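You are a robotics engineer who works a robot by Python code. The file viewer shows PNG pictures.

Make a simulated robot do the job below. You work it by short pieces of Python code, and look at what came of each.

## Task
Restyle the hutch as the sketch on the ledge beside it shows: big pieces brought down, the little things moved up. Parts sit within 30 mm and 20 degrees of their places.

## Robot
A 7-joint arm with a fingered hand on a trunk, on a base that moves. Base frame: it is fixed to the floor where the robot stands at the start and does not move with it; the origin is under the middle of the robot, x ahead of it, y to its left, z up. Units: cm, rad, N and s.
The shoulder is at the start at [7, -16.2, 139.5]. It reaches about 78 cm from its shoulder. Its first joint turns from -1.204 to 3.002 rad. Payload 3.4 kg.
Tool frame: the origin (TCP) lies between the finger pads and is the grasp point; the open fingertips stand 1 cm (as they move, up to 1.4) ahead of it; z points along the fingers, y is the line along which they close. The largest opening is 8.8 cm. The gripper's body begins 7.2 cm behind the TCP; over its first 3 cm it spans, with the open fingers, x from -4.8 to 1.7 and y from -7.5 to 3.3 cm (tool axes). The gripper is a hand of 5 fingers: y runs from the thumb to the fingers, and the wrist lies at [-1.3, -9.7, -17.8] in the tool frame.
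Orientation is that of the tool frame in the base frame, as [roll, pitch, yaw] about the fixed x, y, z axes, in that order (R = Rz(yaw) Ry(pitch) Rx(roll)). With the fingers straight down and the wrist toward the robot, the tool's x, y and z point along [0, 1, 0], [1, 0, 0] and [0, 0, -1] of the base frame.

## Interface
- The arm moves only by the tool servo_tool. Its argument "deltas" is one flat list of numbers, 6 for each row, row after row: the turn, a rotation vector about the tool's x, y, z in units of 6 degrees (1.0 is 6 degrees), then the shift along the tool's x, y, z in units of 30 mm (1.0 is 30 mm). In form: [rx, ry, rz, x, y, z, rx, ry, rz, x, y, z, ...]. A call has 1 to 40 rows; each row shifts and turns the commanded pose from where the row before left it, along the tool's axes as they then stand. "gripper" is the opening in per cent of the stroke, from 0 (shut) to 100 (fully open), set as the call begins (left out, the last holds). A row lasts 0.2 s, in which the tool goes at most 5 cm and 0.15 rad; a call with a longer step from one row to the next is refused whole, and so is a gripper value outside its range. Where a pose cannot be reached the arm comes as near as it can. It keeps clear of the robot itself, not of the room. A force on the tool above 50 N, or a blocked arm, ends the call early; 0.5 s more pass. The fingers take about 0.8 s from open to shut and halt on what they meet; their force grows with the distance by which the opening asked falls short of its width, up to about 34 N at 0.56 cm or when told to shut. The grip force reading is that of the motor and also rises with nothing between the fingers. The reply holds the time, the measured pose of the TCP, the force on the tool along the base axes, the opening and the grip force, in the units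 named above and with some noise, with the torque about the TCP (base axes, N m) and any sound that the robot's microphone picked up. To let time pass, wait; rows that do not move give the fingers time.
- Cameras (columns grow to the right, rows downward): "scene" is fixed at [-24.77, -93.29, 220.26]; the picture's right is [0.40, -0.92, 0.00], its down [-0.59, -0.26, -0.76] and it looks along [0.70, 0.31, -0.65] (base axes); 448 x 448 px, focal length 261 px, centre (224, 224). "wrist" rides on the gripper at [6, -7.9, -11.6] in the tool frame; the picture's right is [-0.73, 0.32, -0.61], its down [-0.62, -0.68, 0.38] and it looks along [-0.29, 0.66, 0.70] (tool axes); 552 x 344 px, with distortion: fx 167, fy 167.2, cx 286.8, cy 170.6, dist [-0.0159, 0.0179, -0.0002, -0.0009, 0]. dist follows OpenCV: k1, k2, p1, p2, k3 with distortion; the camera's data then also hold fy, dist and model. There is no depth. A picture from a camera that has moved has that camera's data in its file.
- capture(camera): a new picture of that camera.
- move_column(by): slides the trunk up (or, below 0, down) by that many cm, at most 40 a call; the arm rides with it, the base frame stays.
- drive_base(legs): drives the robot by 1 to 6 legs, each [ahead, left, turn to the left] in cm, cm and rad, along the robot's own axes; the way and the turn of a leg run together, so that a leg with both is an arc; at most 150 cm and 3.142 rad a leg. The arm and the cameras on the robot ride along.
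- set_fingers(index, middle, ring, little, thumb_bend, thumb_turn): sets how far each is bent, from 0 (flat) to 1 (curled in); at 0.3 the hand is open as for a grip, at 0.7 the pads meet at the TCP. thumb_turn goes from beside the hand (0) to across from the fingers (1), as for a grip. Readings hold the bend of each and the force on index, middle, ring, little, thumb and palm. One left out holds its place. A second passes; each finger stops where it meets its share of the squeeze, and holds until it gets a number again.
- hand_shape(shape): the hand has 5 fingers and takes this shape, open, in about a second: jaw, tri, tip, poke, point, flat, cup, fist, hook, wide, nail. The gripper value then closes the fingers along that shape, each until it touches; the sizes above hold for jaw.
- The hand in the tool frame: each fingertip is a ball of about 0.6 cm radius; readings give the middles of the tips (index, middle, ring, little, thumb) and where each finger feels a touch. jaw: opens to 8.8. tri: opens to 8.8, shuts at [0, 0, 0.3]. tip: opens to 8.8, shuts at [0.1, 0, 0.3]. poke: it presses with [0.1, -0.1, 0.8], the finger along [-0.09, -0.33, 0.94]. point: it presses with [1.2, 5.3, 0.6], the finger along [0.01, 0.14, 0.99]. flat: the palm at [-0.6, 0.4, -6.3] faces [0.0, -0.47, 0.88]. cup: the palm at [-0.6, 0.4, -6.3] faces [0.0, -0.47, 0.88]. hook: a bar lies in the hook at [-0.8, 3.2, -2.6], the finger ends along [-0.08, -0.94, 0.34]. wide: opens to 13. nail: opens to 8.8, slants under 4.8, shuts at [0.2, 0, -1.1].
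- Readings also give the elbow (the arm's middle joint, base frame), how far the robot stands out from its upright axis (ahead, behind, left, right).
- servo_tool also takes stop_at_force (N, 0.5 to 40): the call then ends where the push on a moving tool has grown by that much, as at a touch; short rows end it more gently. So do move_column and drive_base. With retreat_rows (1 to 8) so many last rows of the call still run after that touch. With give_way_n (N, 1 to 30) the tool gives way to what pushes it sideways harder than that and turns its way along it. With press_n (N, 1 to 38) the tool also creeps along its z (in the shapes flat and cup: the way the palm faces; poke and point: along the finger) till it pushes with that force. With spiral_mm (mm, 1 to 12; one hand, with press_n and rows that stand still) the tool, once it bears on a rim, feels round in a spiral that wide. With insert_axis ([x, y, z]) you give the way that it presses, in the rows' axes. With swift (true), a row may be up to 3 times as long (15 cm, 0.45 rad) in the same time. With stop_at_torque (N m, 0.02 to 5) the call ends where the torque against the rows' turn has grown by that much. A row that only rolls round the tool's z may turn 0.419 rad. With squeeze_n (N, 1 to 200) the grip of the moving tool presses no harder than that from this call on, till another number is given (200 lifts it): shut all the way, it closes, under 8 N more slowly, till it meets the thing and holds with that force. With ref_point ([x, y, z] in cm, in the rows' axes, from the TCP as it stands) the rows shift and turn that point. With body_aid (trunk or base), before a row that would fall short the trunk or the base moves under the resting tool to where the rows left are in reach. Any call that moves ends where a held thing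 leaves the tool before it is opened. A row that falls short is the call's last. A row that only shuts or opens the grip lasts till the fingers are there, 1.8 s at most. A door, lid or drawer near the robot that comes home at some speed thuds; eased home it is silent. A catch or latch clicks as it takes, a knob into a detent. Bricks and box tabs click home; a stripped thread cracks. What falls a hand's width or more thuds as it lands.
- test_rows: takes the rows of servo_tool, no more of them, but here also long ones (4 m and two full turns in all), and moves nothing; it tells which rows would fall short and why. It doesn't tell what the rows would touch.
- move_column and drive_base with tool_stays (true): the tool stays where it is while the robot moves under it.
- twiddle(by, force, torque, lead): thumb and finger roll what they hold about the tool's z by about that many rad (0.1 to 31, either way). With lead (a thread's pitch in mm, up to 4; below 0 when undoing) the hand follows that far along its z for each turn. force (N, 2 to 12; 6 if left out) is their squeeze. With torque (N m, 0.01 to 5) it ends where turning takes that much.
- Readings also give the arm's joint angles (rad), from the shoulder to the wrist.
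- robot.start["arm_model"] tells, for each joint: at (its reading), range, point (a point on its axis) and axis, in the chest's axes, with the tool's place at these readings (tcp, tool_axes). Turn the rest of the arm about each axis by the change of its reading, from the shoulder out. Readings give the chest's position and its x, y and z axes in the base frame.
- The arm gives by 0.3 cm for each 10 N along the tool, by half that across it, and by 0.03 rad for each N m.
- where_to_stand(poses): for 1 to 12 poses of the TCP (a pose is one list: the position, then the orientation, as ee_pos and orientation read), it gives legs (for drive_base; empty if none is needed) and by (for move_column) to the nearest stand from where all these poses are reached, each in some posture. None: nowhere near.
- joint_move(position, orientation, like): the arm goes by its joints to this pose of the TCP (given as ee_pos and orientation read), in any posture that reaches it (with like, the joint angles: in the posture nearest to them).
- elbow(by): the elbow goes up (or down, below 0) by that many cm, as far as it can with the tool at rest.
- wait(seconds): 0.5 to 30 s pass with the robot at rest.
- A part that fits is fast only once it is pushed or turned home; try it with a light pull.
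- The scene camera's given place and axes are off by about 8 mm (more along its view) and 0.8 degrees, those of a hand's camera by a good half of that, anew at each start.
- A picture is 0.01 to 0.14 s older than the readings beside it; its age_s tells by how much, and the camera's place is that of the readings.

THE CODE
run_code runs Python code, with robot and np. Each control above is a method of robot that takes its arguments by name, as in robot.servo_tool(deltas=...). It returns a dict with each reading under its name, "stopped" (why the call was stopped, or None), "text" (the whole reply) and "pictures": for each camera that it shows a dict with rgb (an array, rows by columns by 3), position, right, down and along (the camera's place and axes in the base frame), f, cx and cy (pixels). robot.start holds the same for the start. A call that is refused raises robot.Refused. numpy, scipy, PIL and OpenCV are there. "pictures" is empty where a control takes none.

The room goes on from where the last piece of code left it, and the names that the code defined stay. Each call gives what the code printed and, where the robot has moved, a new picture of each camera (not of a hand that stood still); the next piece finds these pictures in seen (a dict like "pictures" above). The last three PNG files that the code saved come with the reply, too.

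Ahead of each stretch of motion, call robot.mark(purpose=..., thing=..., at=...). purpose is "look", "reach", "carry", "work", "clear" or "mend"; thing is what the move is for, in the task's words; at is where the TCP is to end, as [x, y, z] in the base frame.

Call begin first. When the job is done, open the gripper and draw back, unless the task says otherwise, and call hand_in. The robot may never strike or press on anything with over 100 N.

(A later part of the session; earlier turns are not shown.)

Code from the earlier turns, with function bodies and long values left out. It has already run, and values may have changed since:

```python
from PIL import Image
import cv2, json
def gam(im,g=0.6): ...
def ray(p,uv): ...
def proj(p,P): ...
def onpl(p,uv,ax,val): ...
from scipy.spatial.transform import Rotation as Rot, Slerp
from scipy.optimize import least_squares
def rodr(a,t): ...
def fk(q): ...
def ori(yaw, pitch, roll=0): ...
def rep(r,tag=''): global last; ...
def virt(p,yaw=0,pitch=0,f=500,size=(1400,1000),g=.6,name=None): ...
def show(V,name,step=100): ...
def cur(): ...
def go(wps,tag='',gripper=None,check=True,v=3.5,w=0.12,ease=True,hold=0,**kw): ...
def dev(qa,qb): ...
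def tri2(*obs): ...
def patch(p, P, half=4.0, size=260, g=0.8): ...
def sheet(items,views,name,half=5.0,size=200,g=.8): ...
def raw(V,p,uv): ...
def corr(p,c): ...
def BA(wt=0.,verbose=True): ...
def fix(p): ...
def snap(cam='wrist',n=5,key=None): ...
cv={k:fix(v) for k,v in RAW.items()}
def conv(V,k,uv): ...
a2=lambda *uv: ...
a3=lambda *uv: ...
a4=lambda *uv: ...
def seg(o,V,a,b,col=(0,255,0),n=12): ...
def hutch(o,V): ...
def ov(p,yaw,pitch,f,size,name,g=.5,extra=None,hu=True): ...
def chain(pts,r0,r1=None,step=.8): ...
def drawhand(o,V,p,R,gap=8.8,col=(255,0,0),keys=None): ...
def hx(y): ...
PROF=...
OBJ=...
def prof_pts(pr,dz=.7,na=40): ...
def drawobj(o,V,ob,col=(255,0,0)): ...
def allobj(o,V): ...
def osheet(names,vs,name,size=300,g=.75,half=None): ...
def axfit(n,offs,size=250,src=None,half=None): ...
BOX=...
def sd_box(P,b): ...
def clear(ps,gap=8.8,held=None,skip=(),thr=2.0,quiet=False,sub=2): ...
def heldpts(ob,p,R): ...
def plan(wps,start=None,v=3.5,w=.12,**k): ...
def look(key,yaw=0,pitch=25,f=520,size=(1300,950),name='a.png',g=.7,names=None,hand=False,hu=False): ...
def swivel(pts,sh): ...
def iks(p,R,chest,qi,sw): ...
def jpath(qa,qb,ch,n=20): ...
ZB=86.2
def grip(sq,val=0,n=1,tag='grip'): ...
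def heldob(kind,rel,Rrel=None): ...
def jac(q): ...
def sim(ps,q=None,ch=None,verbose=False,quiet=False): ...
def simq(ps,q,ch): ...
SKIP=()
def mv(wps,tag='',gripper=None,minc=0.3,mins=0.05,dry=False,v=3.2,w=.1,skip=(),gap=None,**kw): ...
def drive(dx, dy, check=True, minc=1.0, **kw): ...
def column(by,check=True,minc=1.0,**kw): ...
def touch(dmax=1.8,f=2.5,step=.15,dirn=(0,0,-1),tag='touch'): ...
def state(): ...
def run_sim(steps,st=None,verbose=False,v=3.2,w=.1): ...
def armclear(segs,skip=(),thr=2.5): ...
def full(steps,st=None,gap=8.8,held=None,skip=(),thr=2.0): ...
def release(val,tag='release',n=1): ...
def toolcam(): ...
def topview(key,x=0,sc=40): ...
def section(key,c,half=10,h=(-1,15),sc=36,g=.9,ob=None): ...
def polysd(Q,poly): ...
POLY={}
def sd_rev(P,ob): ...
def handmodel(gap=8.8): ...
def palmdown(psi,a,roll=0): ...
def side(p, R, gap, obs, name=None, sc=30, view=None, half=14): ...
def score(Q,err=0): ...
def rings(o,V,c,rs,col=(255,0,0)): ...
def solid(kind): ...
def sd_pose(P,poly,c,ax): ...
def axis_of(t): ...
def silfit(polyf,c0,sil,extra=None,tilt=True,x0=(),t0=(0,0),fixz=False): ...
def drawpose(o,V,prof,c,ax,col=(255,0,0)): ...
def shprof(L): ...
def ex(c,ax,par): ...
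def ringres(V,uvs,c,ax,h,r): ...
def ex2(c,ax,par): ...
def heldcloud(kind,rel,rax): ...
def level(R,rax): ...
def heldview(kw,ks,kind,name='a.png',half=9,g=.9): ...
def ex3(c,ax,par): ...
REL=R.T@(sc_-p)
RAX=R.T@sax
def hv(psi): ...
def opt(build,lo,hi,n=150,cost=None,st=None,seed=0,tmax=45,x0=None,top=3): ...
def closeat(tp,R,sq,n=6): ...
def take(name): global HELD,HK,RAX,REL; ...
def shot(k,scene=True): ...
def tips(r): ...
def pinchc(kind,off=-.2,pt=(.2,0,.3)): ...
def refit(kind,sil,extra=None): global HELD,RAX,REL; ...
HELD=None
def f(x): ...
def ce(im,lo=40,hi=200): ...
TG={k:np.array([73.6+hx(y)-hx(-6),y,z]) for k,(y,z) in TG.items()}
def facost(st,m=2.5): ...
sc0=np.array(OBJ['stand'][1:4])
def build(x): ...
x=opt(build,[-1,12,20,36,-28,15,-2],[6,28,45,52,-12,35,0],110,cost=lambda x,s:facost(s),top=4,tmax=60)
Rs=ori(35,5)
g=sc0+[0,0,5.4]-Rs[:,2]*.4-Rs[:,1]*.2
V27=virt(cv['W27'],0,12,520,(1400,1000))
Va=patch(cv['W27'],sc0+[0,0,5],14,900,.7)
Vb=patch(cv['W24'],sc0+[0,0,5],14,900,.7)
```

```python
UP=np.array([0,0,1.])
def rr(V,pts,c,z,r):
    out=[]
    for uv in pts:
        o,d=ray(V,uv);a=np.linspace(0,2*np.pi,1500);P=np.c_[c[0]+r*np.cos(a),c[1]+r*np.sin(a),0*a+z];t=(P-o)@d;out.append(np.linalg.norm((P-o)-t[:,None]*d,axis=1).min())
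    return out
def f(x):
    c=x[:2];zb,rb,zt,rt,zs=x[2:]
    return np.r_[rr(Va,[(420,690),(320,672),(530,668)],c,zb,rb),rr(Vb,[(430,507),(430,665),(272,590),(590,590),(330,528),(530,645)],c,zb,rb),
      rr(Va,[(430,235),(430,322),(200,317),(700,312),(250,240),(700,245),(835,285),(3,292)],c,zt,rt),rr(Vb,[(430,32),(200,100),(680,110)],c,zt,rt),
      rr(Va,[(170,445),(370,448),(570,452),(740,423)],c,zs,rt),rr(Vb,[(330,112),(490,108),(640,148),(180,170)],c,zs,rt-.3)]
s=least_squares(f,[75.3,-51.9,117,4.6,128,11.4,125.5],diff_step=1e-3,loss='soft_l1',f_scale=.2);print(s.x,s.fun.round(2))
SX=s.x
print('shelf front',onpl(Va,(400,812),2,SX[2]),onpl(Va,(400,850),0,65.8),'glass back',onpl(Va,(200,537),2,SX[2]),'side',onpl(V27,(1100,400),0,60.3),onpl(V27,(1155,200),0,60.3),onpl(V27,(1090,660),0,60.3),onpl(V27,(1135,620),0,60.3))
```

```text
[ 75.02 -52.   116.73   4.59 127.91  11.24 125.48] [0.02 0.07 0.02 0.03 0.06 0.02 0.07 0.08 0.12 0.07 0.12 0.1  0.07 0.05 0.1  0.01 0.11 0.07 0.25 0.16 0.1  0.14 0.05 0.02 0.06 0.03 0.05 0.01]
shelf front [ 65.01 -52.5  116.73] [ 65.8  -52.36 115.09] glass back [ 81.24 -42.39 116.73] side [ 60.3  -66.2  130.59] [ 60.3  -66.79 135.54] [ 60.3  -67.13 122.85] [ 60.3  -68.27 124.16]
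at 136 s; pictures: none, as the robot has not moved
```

```python
ZM=116.8;BOX['mid']=(64.4,92,-66,54,115,ZM);BOX['sideL']=(59.2,92,53,55,80,190);BOX['sideR']=(59.2,92,-68.2,-65.9,80,190)
for k,ob in OBJ.items():
    if 110<ob[3]<120: OBJ[k]=ob[:3]+(ZM,)
for k in TG:
    if 110<TG[k][2]<120: TG[k][2]=ZM
PROF['stand']=[(0,4.6),(.8,4.8),(2.9,3.7),(4.3,4.3),(5.9,4.6),(7.6,4.2),(8.6,3.4),(8.7,11.3),(11.15,11.3)]
POLY['stand']=[(0,0),(0,4.6),(.8,4.8),(2.9,3.7),(4.3,4.3),(5.9,4.6),(7.6,4.2),(8.8,3.2),(10.2,3),(10.2,10.8),(8.7,10.8),(8.7,11.3),(11.15,11.3),(11.15,0)]
OBJ['stand']=('stand',75.0,-52.0,ZM);sc0=np.array(OBJ['stand'][1:4]);OBJ['crock']=('crock',79.6,-32.7,ZM);OBJ['bulb']=('bulb',81.8,-58.4,ZB)
Rs=ori(35,2);g=sc0+[0,0,5.45]-Rs[:,2]*.35-Rs[:,1]*.25
W=[(np.array([62,-55.2,g[2]+.1]),Rs,1),(g-6*hv(25),Rs,.6),(g,Rs,.5)]
mv(W,dry=True)
def topsk(p,R,gap,obs,zs,name=None,sc=30,half=16):
    o=np.zeros((int(2*half*sc*.8),int(2*half*sc),3),np.uint8);px=lambda P:(int(o.shape[1]/2-sc*(P[1]-p[1])),int(o.shape[0]*.4-sc*(P[0]-p[0])))
    for ob in obs:
        pr=np.array(PROF[ob[0]])
        for z in zs: cv2.circle(o,px(np.array(ob[1:4])),int(sc*np.interp(z-ob[3],pr[:,0],pr[:,1],0,0)),(255,255,255),1)
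    for k,s in handmodel(gap).items():
        for c in s: cv2.circle(o,px(p+R@c[:3]),int(c[3]*sc),dict(fing=(80,160,255),thumb=(255,200,0)).get(k,(200,80,200)),1)
    for b in BOX.values():
        if b[4]<p[2]<b[5]: cv2.rectangle(o,px([b[0]+hx(p[1]),b[2]]),px([b[1]+hx(p[1]),b[3]]),(0,255,0),1)
    if name: Image.fromarray(o).save(name)
    return o
Image.fromarray(np.hstack([topsk(g,Rs,12.9,[OBJ['stand']],[g[2],126],half=14),topsk(g,Rs,9,[OBJ['stand']],[g[2],126],half=14)])).save('a.png')
```

```text
clear(30 rows): [(0.7, 'mid', 'palm', 27.5), (0.7, 'o:stand', 'palm', 29)]
  joints 0.28 {'lim': 0.65, 'j': 4.0, 'sig': 5.47, 'j2': 0.81, 'j6': -0.19, 'j4': 1.08, 'step': 0.05} step 0.05
sim: margin [1.3  0.98 2.17 0.65 2.47 0.92 1.  ] step 0.05 J2max 0.81 J6 -0.19 J4min 1.08 err 0.01 sw 41 forearm (7.2, 'mid') (5.4, 'stand') 
   end [ 0.77  0.58 -0.39  1.08  0.38 -0.19  1.85]
at 136 s; pictures: a.png
```

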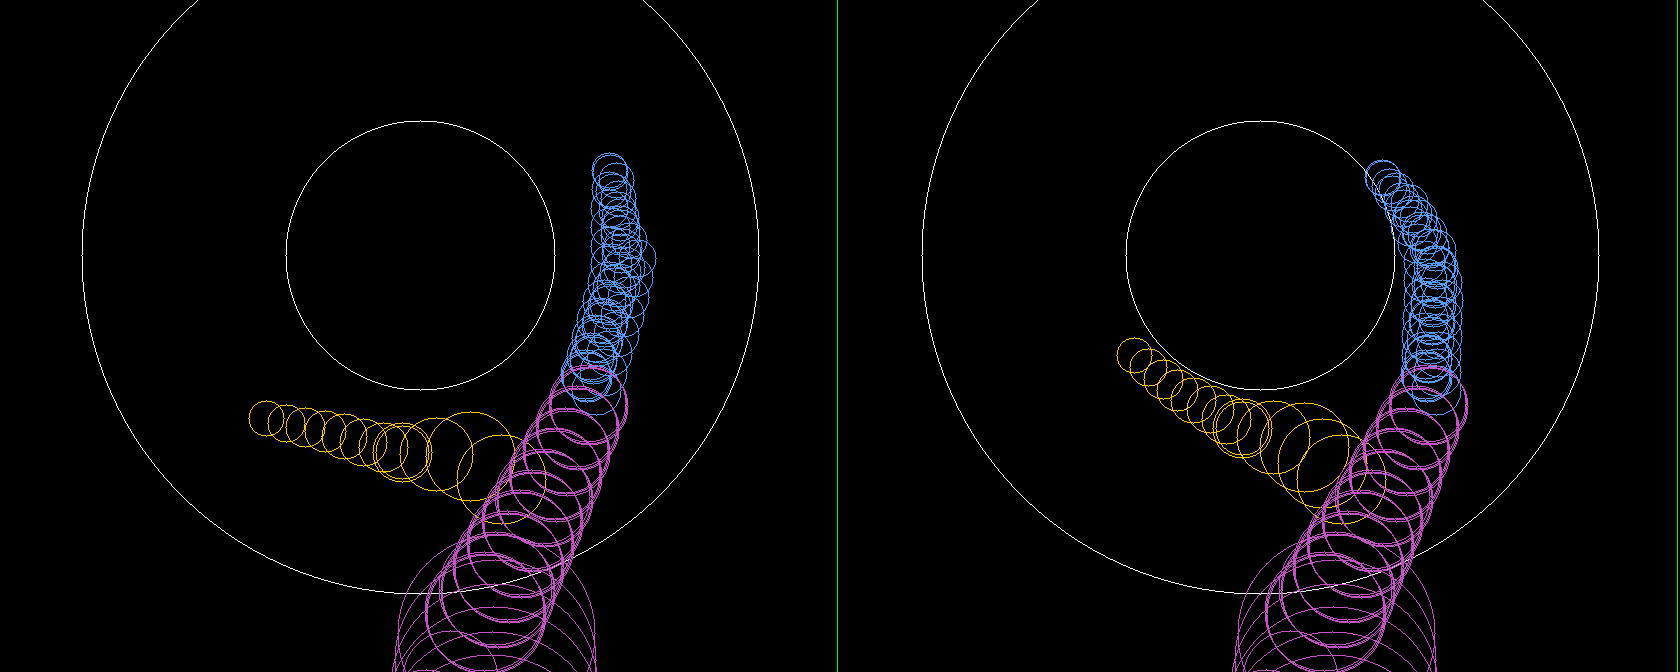

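```python
r=mv(W,stop_at_force=3)
shot(28,False);V=look('W28',-5,20,450,(1300,1000),g=.6,names=['stand'],hand=True)
```

```text
clear(30 rows): [(0.7, 'mid', 'palm', 27.5), (0.7, 'o:stand', 'palm', 29)]
  joints 0.28 {'lim': 0.65, 'j': 4.0, 'sig': 5.47, 'j2': 0.81, 'j6': -0.19, 'j4': 1.08, 'step': 0.05} step 0.05
 t 144.1 pos [74.46, -52.25, 122.44] F [0.1, 0.2, -0.3] M [0.01, -0.03, 0.03] gap 13.0 ff [0.1, 0.1, 0.0, 0.0, 0.0, 0.0] q [0.775, 0.586, -0.394, 1.1, 0.393, -0.213, 1.843] elb [28.0, -53.18, 119.62] base [0.81, -20.63, -0.005] chz 136.63
at 144 s; pictures: scene, wrist, a.png
```

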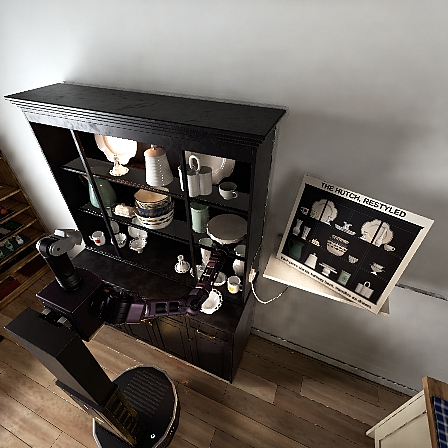

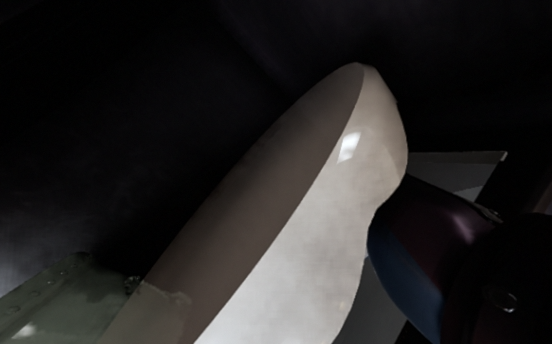

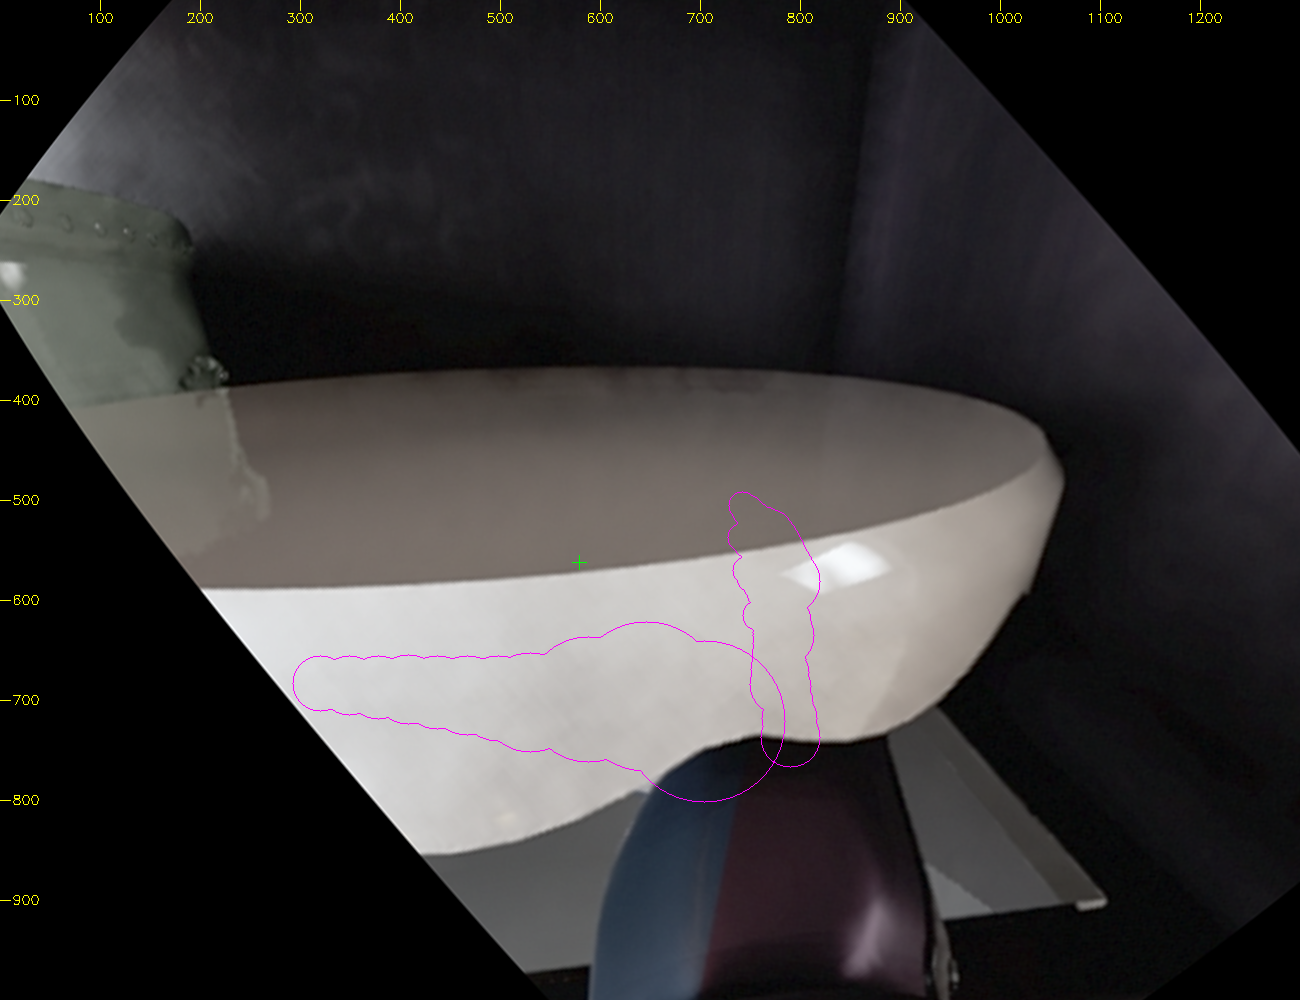

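```python
r=closeat(g,Rs,32,n=7)
shot(29,False);V=look('W29',-5,20,450,(1300,1000),g=.6,names=[])
```

```text
close t 146.0 pos [74.65, -52.02, 122.05] F [0.9, -2.5, 0.1] M [0.0, 0.02, 0.02] gap 8.32 ff [0.0, 1.3, 0.8, 0.0, 0.5, 0.0] q [0.775, 0.571, -0.384, 1.086, 0.382, -0.197, 1.84] elb [28.37, -52.76, 119.49] base [0.81, -20.63, -0.005] chz 136.63  
   [[0.48, 5.21, 0.05], [-0.89, 4.83, 0.28], [-2.28, 4.44, -0.04], [-3.57, 4.46, -1.45], [0.03, -5.14, 0.11]] [None, [-0.86, 4.48, 0.34], [-2.16, 3.88, -0.1], None, [0.18, -4.27, -0.9]] [0.35, -0.91, 0.11] 0.1
at 146 s; pictures: scene, wrist, a.png
```

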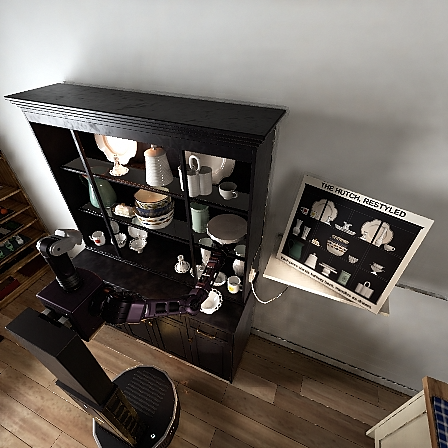

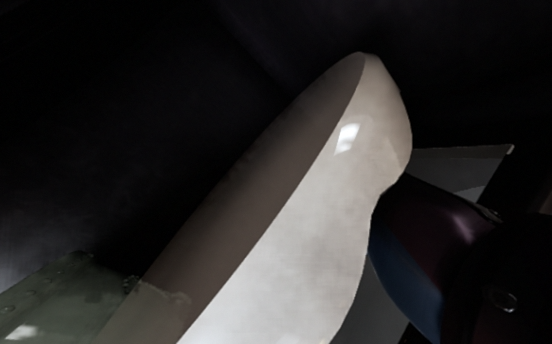

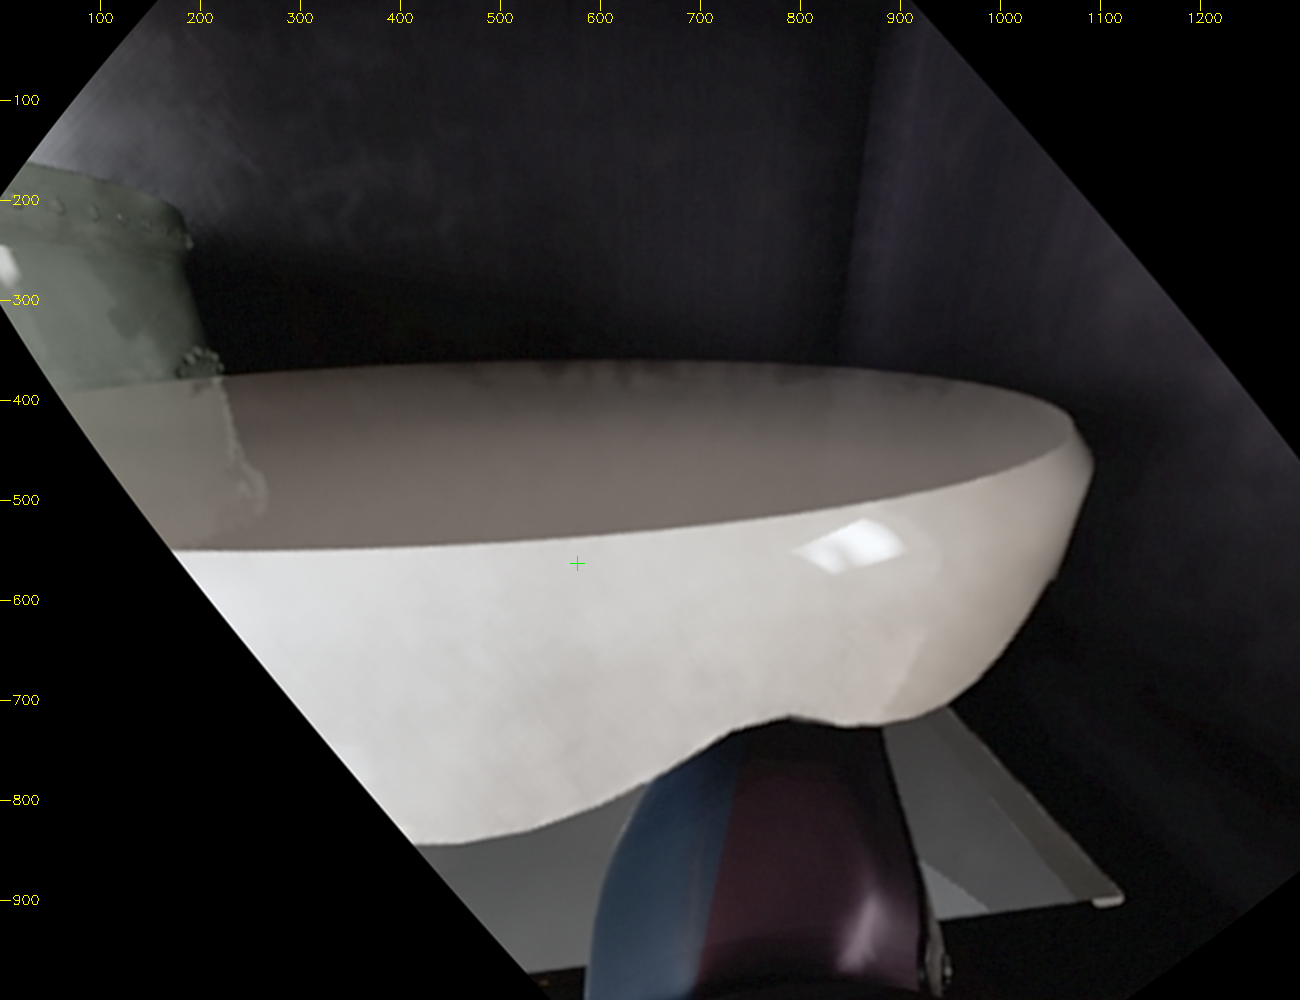

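```python
r=rep(robot.wait(seconds=1.0));tips(r)
```

```text
t 147.0 pos [74.57, -51.96, 122.02] F [-1.8, 0.3, 0.2] M [-0.05, -0.08, 0.03] gap 8.42 ff [17.7, 11.5, 6.1, 0.0, 38.0, 0.0] q [0.77, 0.569, -0.382, 1.087, 0.379, -0.194, 1.838] elb [28.29, -52.97, 119.57] base [0.8, -20.63, -0.005] chz 136.6  
   [[0.48, 5.21, 0.05], [-1.0, 4.99, 0.34], [-2.32, 4.55, -0.09], [-3.62, 4.51, -1.37], [-0.07, -4.48, 0.11]] [[0.48, 4.9, -0.17], [-0.84, 4.7, 0.26], [-2.18, 4.24, -0.01], None, [0.08, -4.1, -0.87]] mean [-1.64, 0.5, -0.03] gf 31.0
at 147 s; pictures: scene, wrist
```

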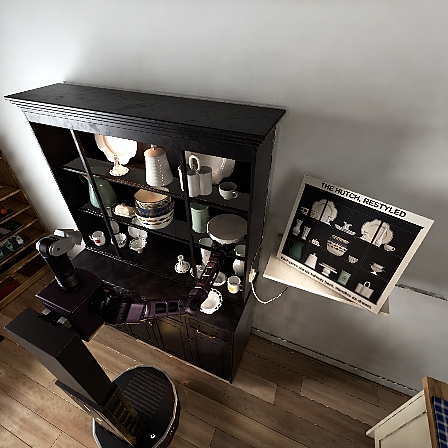

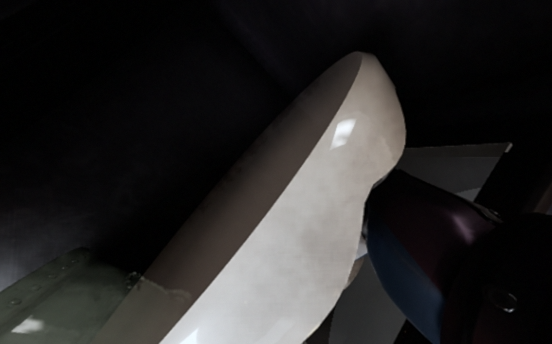

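```python
take('stand');p,R=cur()
robot.mark(purpose='carry',thing='cake stand',at=(p+[0,.3,1.7]).tolist())
r=go([(p+[-.2,.3,1.7],Rs,.4)],hold=3);tips(r)
shot(30);V=look('W30',-5,20,450,(1300,1000),g=.6,names=[])
p,R=cur();c=p+R@REL;ax=R@RAX
def ringp(o,V,c,ax,rs,col=(255,0,0)):
    Ra=Rot.align_vectors([ax],[[0,0,1]])[0].as_matrix();a=np.linspace(0,2*np.pi,120)
    for h,r in rs:
        P=np.c_[r*np.cos(a),r*np.sin(a),0*a+h]@Ra.T+c;ok=(P-V['position'])@V['along']>1;uv=np.clip(proj(V,P),-5000,5000)
        for i in range(119):
            if ok[i] and ok[i+1]: cv2.line(o,tuple(uv[i].round().astype(int)),tuple(uv[i+1].round().astype(int)),col,1,cv2.LINE_AA)
o=V['rgb'].copy();ringp(o,V,c,ax,[(11.15,11.1),(8.7,11.3)]);show(dict(V,rgb=o),'a.png')
Vs=patch(cv['S30'],c+[0,0,6],16,700,.7);o=Vs['rgb'].copy();drawpose(o,Vs,PROF['stand'],c,ax);show(dict(Vs,rgb=o),'b.png')
```

```text
t 150.0 pos [74.43, -51.87, 123.89] F [-0.1, -0.3, -11.1] M [0.01, 0.1, 0.01] gap 8.38 ff [17.7, 11.9, 5.0, 0.0, 35.3, 0.1] q [0.768, 0.581, -0.356, 1.168, 0.375, -0.279, 1.845] elb [27.8, -53.2, 119.78] base [0.81, -20.63, -0.005] chz 136.69  
   [[0.3, 5.17, 0.04], [-1.12, 5.02, 0.32], [-2.47, 4.46, 0.06], [-3.56, 4.9, -1.67], [-0.13, -4.44, 0.2]] [[0.43, 4.94, -0.06], [-0.96, 4.7, 0.26], [-2.3, 4.15, -0.06], None, [0.03, -3.98, -0.76]] mean [0.08, -0.05, -10.88] gf 32.2
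at 150 s; pictures: scene, wrist, a.png, b.png
```

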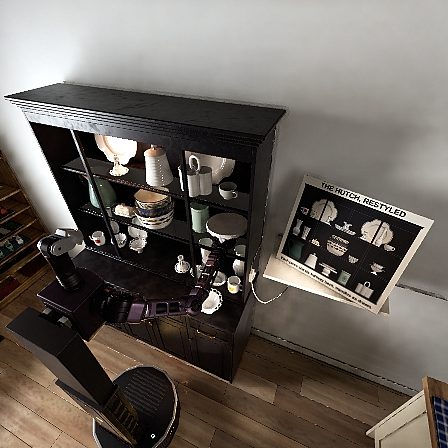

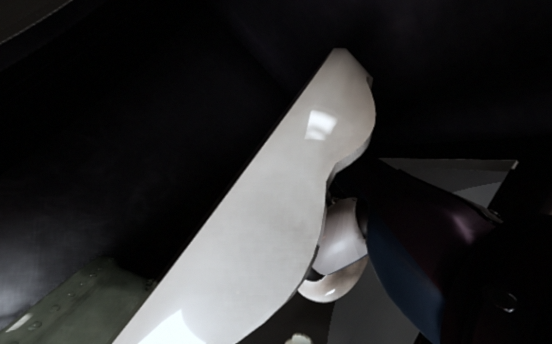

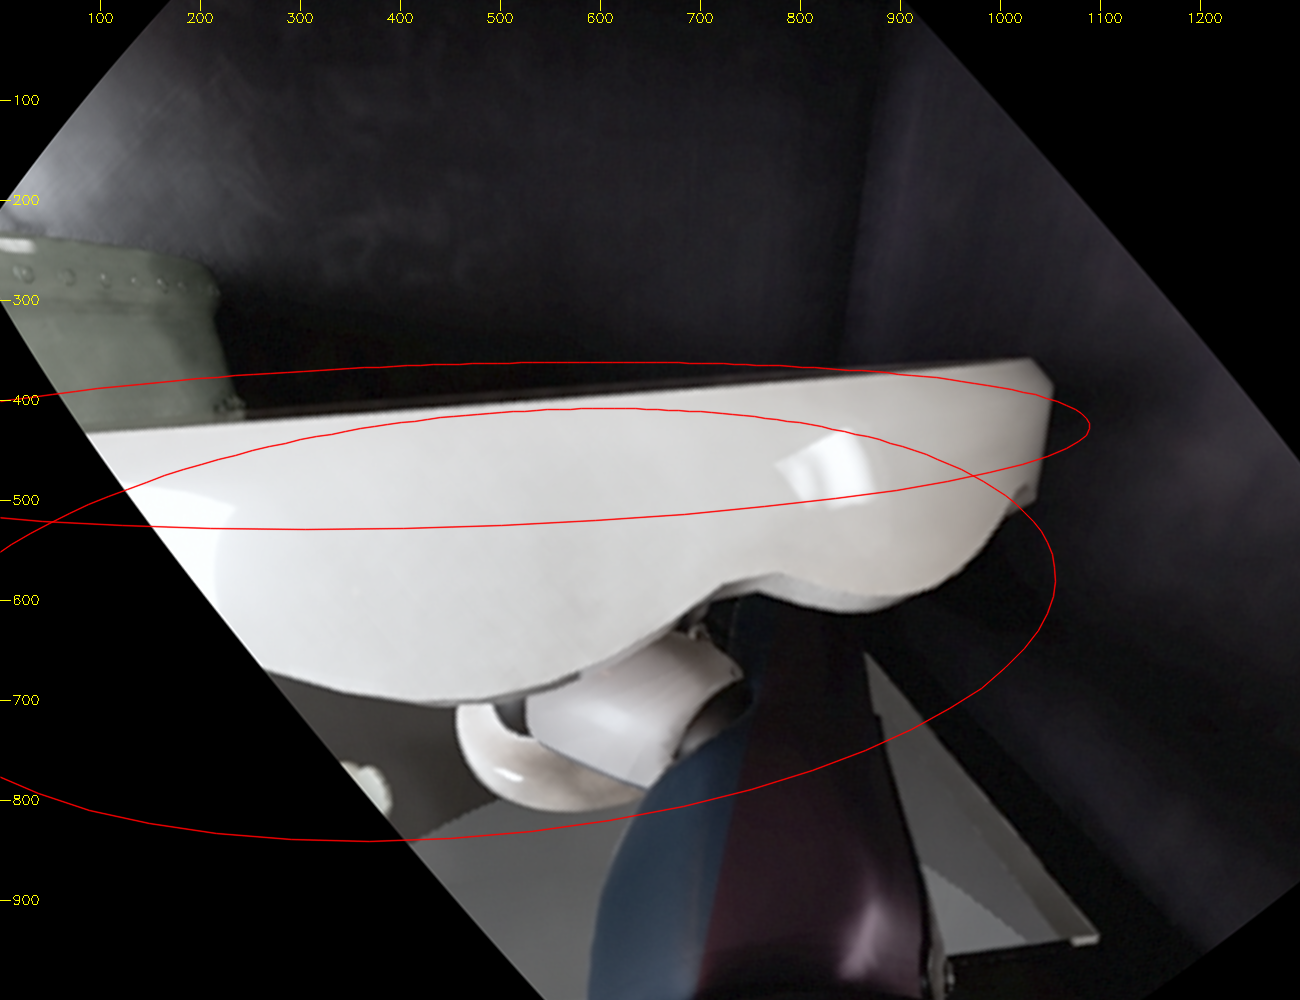

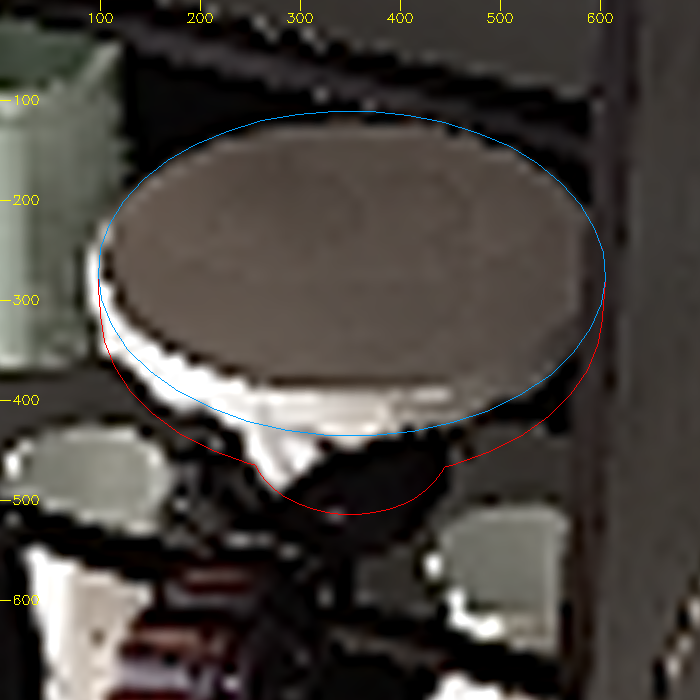

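```python
def nod(deg,piv=(0,0,-.3)):
    # held thing turned about tool y (top going forward)
    global REL,RAX,HELD
    M=rodr([0,1,0],-np.radians(deg));piv=np.array(piv);REL=M@(REL-piv)+piv;RAX=M@RAX;HELD=heldcloud(HK,REL,RAX)
nod(6);p,R=cur();print(R@RAX,p+R@REL)
Rt=ori(35,-2)
robot.mark(purpose='carry',thing='cake stand',at=[46.5,-51.5,125])
r=mv([(p+[-3,0,.9],Rs,1),(np.array([60,-52.0,125]),Rt,2),(np.array([47.5,-52,125]),Rt,2.2)],minc=.8);tips(r)
shot(31);V=look('W31',-5,20,450,(1300,1000),g=.6,names=[]);p,R=cur();c=p+R@REL;ax=R@RAX
o=V['rgb'].copy();ringp(o,V,c,ax,[(11.15,11.1),(8.7,11.3),(.6,4.8)]);show(dict(V,rgb=o),'a.png')
Vs=patch(cv['S31'],c+[0,0,6],16,700,.7);o=Vs['rgb'].copy();drawpose(o,Vs,PROF['stand'],c,ax);show(dict(Vs,rgb=o),'b.png')
```

```text
[0.09 0.06 0.99] [ 74.37 -52.21 118.63]
clear(17 rows): [(1.4, 'mid', 'HELD', 0)]
  joints 0.22 {'lim': 0.22, 'j': 4.0, 'sig': 6.08, 'j2': 0.68, 'j6': -0.28, 'j4': 1.17, 'step': 0.09} step 0.09
 t 154.7 pos [47.7, -51.52, 124.98] F [-0.3, 0.5, -11.3] M [-0.01, 0.07, -0.01] gap 8.44 ff [16.4, 12.5, 6.2, 1.3, 35.8, 0.0] q [-0.298, 0.654, 0.363, 2.297, 0.267, -0.503, 2.068] elb [3.5, -56.63, 113.11] base [0.81, -20.63, -0.005] chz 136.74  
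  off by [ 0.2   0.48 -0.02] 0.5
   [[0.5, 5.05, 0.14], [-1.05, 4.88, 0.29], [-2.39, 4.49, -0.03], [-3.69, 4.84, -1.63], [-0.1, -4.51, 0.19]] [[0.45, 4.77, 0.09], [-1.09, 4.6, 0.26], [-2.33, 4.2, 0.02], [-4.19, 3.83, -2.79], [-0.03, -4.0, -0.84]] mean None gf 31.7
at 155 s; pictures: scene, wrist, a.png, b.png
```

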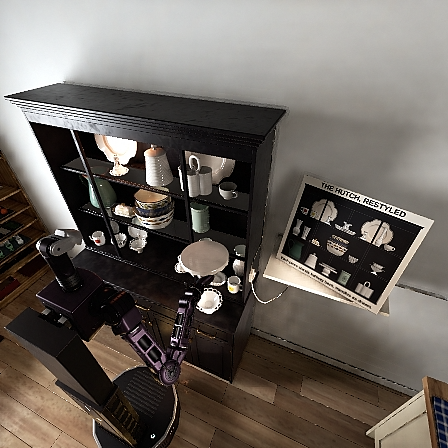

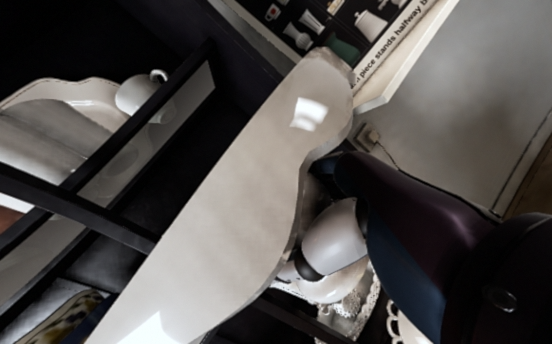

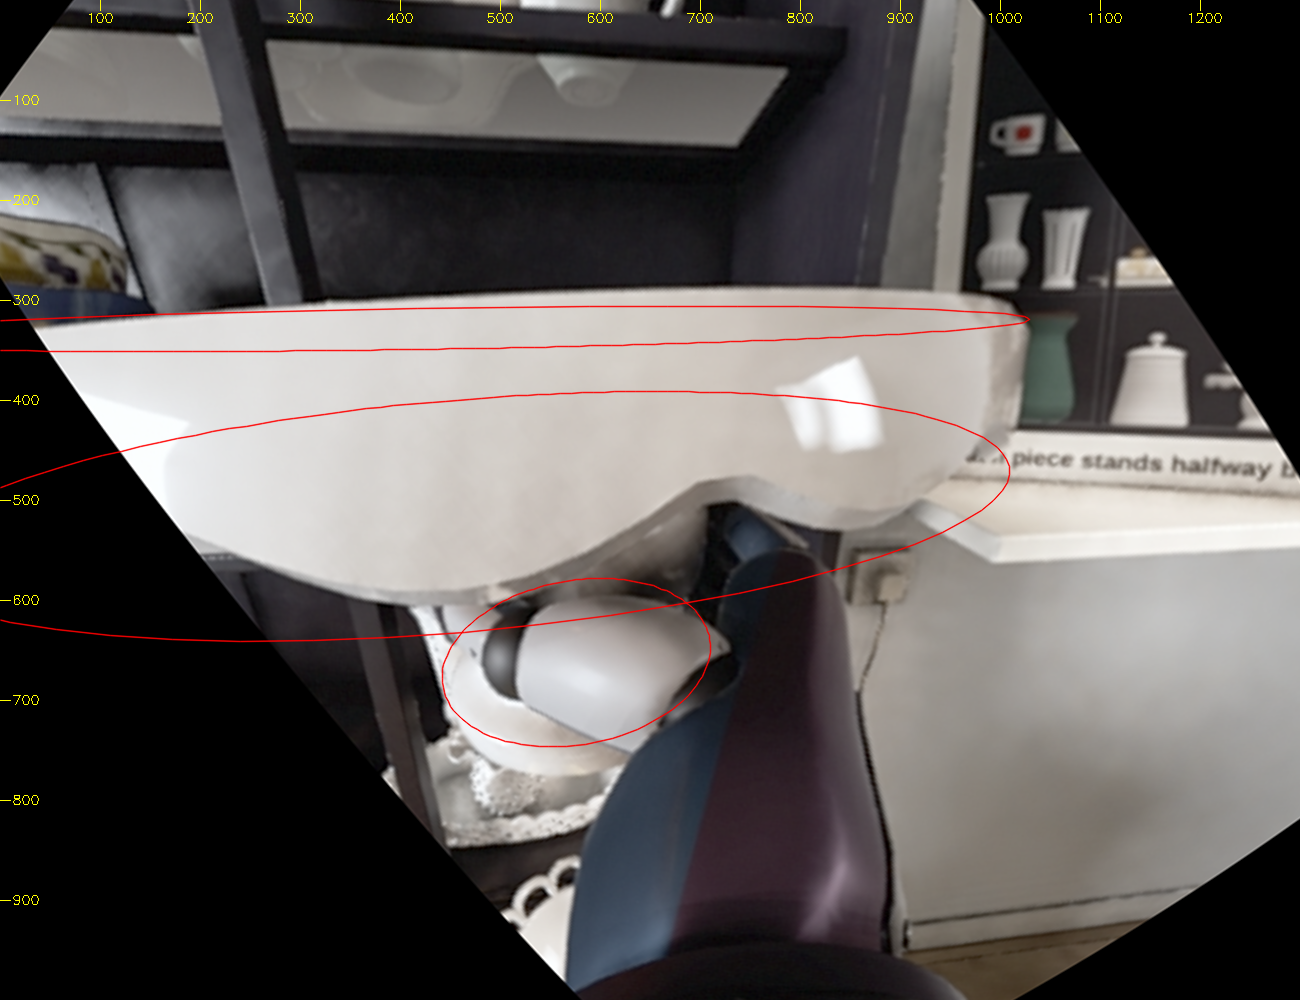

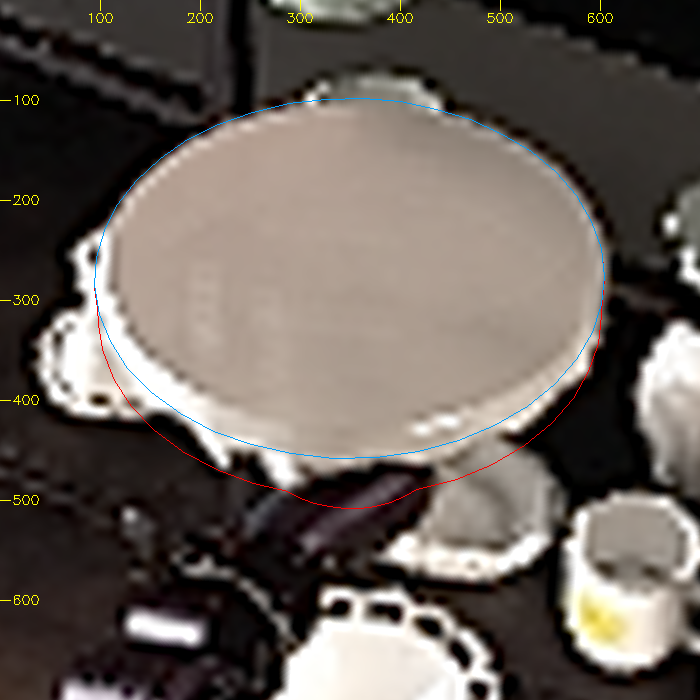

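```python
nod(3)
def legs(ls,minc=1.0):
    p,R=cur();pts=[p]
    for dx,dy in ls:
        n=int(np.hypot(dx,dy)/2)+1;a=pts[-1];pts+=[a+np.array([dx,dy,0])*(i+1)/n for i in range(n)]
    cc=clear([(q,R) for q in pts],gap=last['finger_gap'],held=HELD,skip=SKIP,thr=3,sub=1);assert not cc or cc[0][0]>=minc
    h=last['robot x, y, heading'][2];c,s=np.cos(h),np.sin(h)
    return rep(robot.drive_base(legs=[[c*dx+s*dy,-s*dx+c*dy,0] for dx,dy in ls]),'drive')
R2=ori(31,0);t=TG['stand']+[0,.3,0];pt=t+[0,0,5.3]-R2[:,2]*.4
W=[(np.array([49,-5.9,95.5]),R2),(np.array([60,-5.9,94.3]),R2,2.2),(pt+[-2,.9,2.3],R2,1.8)]
s2=full([('base',(-3.5,3,0)),('base',(0,27,0)),('base',(2,12,0)),('base',(0,0,-22)),('arm',W),('arm',[(pt+[0,0,.6],R2)])],gap=8.4,held=HELD,thr=2.5)
```

```text
arm {'lim': 0.22, 'j': 4.0, 'sig': 8.51, 'j2': 0.65, 'j6': -0.14, 'j4': 1.13, 'step': 0.11} err 0 step 0.11 end [ 0.58  0.32 -0.09  1.13 -0.01 -0.14  1.9 ] sw 20
 arm {'lim': 0.71, 'j': 2.0, 'sig': 6.77, 'j2': 0.32, 'j6': 0.0, 'j4': 0.89, 'step': 0.11} err 0 step 0.11 end [ 0.68  0.31 -0.12  0.89 -0.01  0.    1.9 ] sw 20
score 0.22 {'lim': 0.22, 'j': 4.0, 'sig': 6.77, 'j2': 0.65, 'j6': 0.0, 'j4': 0.89, 'step': 0.11}
clear(3 rows): []
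clear(11 rows): []
clear(6 rows): []
clear(9 rows): []
clear(16 rows): [(1.6, 'floor', 'HELD', 15), (2.1, 'floor', 'palm', 15)]
clear(3 rows): [(-0.1, 'floor', 'HELD', 2), (0.4, 'floor', 'palm', 2), (2.3, 'o:c2', 'HELD', 2), (2.4, 'back', 'HELD', 2), (2.4, 'counter', 'HELD', 2)]
forearm: []
at 155 s; pictures: none, as the robot has not moved
```

```python
robot.mark(purpose='carry',thing='cake stand',at=[73.3,-7.1,91.5])
legs([(-3.5,3),(0,27),(2,12)])
column(-22)
mv(W,'in')
shot(32)
heldview('W32','S32','stand',half=15,name='a.png')
Image.fromarray(cv2.resize(gam(cv['S32']['rgb'],.8),None,fx=2.5,fy=2.5,interpolation=cv2.INTER_CUBIC)).save('b.png')
```

```text
clear(25 rows): []
drive t 158.4 pos [46.16, -9.71, 124.96] F [0.4, -0.9, -10.7] M [-0.03, 0.1, -0.02] gap 8.4 ff [17.0, 12.4, 6.4, 1.9, 37.2, 0.0] q [-0.298, 0.653, 0.363, 2.297, 0.267, -0.503, 2.068] elb [1.74, -14.67, 113.22] base [-0.38, 20.91, -0.009] chz 136.65  
clear(13 rows): []
column t 161.5 pos [46.1, -9.87, 103.11] F [-0.3, 0.4, -11.3] M [-0.01, 0.09, -0.03] gap 8.4 ff [17.2, 12.3, 6.1, 2.2, 36.3, 0.0] q [-0.295, 0.654, 0.365, 2.295, 0.272, -0.504, 2.065] elb [1.94, -14.54, 91.0] base [-0.38, 20.91, -0.009] chz 114.73  
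clear(16 rows): []
  joints 0.22 {'lim': 0.22, 'j': 4.0, 'sig': 8.66, 'j2': 0.65, 'j6': -0.15, 'j4': 1.15, 'step': 0.1} step 0.1
in t 165.2 pos [71.4, -6.08, 93.77] F [0.0, 0.3, -10.8] M [-0.03, 0.09, 0.01] gap 8.39 ff [15.1, 12.6, 6.1, 2.5, 34.8, 0.0] q [0.572, 0.312, -0.086, 1.154, 0.033, -0.159, 1.843] elb [24.72, -4.64, 91.38] base [-0.38, 20.91, -0.009] chz 114.84  
held base [71.22 -6.47 88.5 ] axis [0.12 0.06 0.99]
at 165 s; pictures: scene, wrist, a.png, b.png
```

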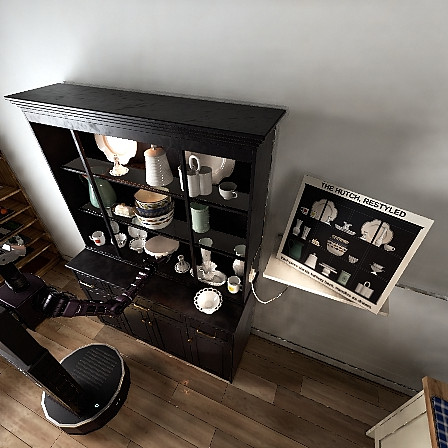

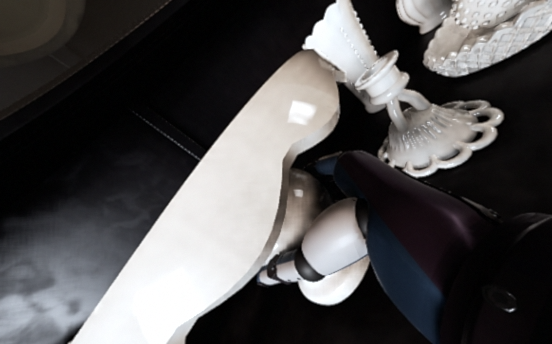

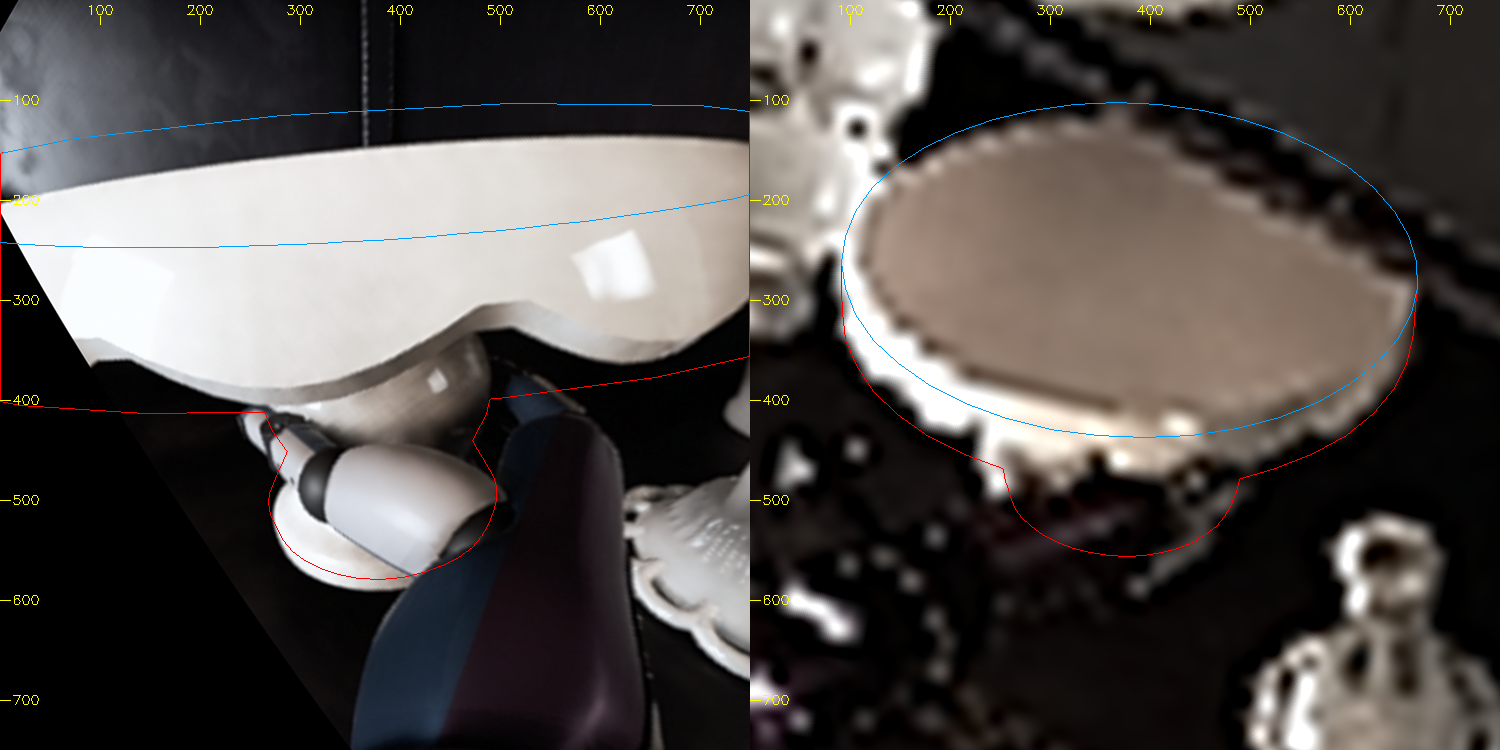

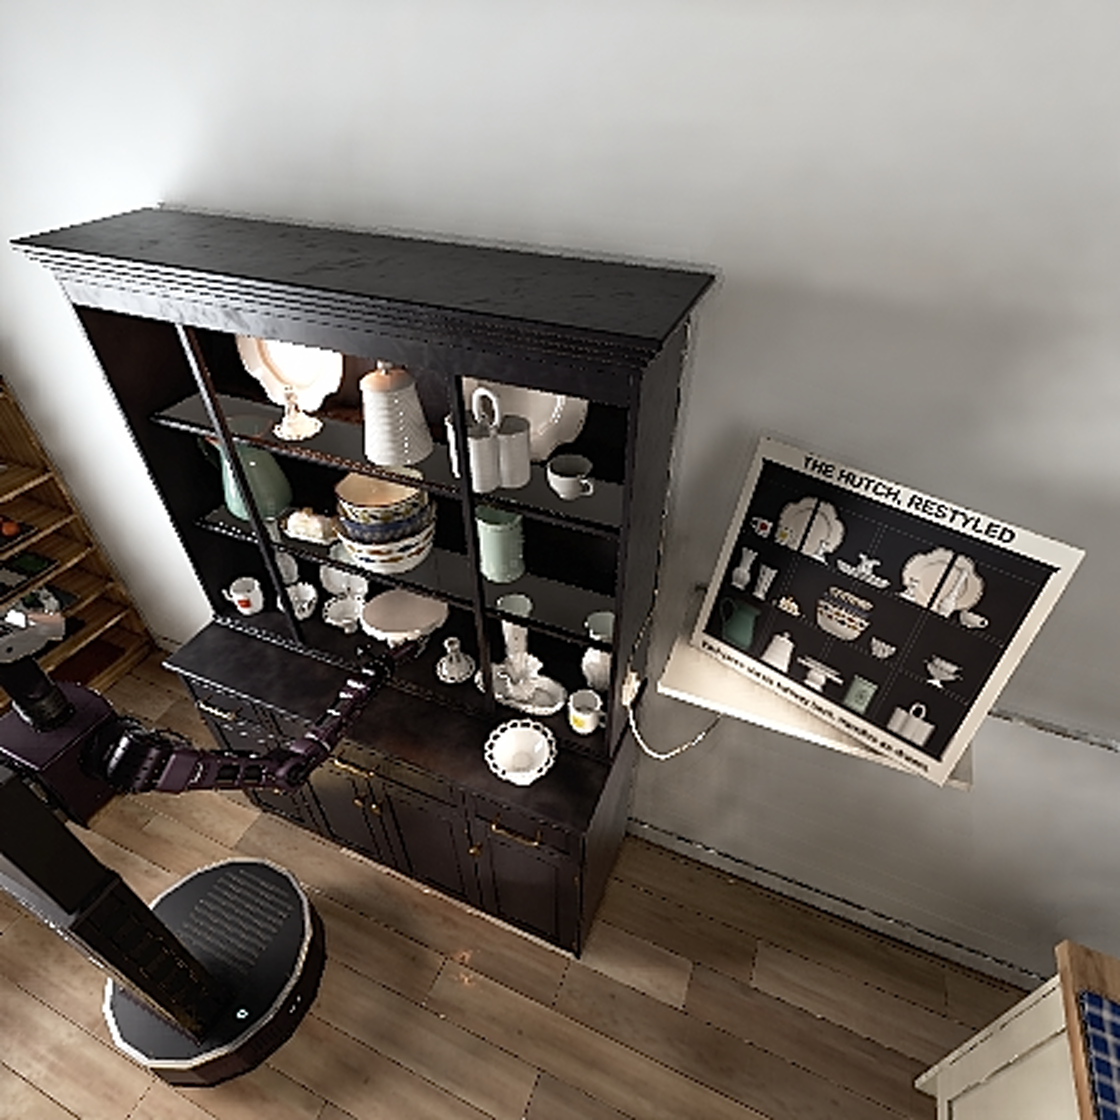

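```python
mv([(pt+[0,0,1.7],R2,1.0)],'over')
touch(2.0,f=3.5,step=.15)
r=rep(robot.wait(seconds=.5),'w');tips(r)
shot(33)
heldview('W33','S33','stand',half=15,name='a.png')
```

```text
clear(5 rows): [(1.0, 'floor', 'HELD', 4)]
  joints 0.27 {'lim': 0.71, 'j': 2.0, 'sig': 7.11, 'j2': 0.32, 'j6': -0.06, 'j4': 0.97, 'step': 0.06} step 0.06
over t 167.5 pos [73.07, -7.23, 93.08] F [-0.6, 0.0, -10.6] M [-0.02, 0.12, -0.01] gap 8.38 ff [15.2, 12.1, 5.9, 3.3, 35.1, 0.1] q [0.654, 0.311, -0.106, 0.983, 0.045, -0.059, 1.834] elb [26.75, -4.63, 93.1] base [-0.38, 20.91, -0.009] chz 114.84  
touch t 169.9 pos [73.1, -7.08, 92.23] F [0.3, 0.4, -8.2] M [0.03, 0.0, -0.01] gap 8.44 ff [15.1, 12.3, 6.1, 1.0, 34.1, 0.0] q [0.66, 0.298, -0.101, 0.935, 0.044, -0.016, 1.826] elb [26.96, -4.02, 93.09] base [-0.38, 20.91, -0.009] chz 114.84 STOP stopped in row 9: the force on the tool changed by as much as was asked; the commanded pose now lies on the row's line, as far along as the tool got
w t 170.4 pos [73.03, -7.05, 92.18] F [-1.3, 0.9, -7.3] M [0.11, 0.07, 0.03] gap 8.44 ff [15.0, 12.0, 5.8, 1.1, 34.4, 0.0] q [0.665, 0.3, -0.106, 0.925, 0.047, -0.012, 1.827] elb [27.06, -3.84, 92.95] base [-0.38, 20.91, -0.009] chz 114.76  
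   [[0.35, 5.03, 0.06], [-1.0, 4.88, 0.43], [-2.34, 4.38, 0.03], [-3.7, 4.61, -1.71], [-0.04, -4.47, 0.16]] [[0.39, 4.77, 0.2], [-1.01, 4.54, 0.23], [-2.36, 4.09, 0.03], [-4.28, 4.03, -2.65], [0.07, -4.01, -0.72]] mean [-0.72, 0.24, -7.93] gf 31.8
held base [72.9  -7.42 86.91] axis [0.1  0.06 0.99]
at 170 s; pictures: scene, wrist, a.png
```

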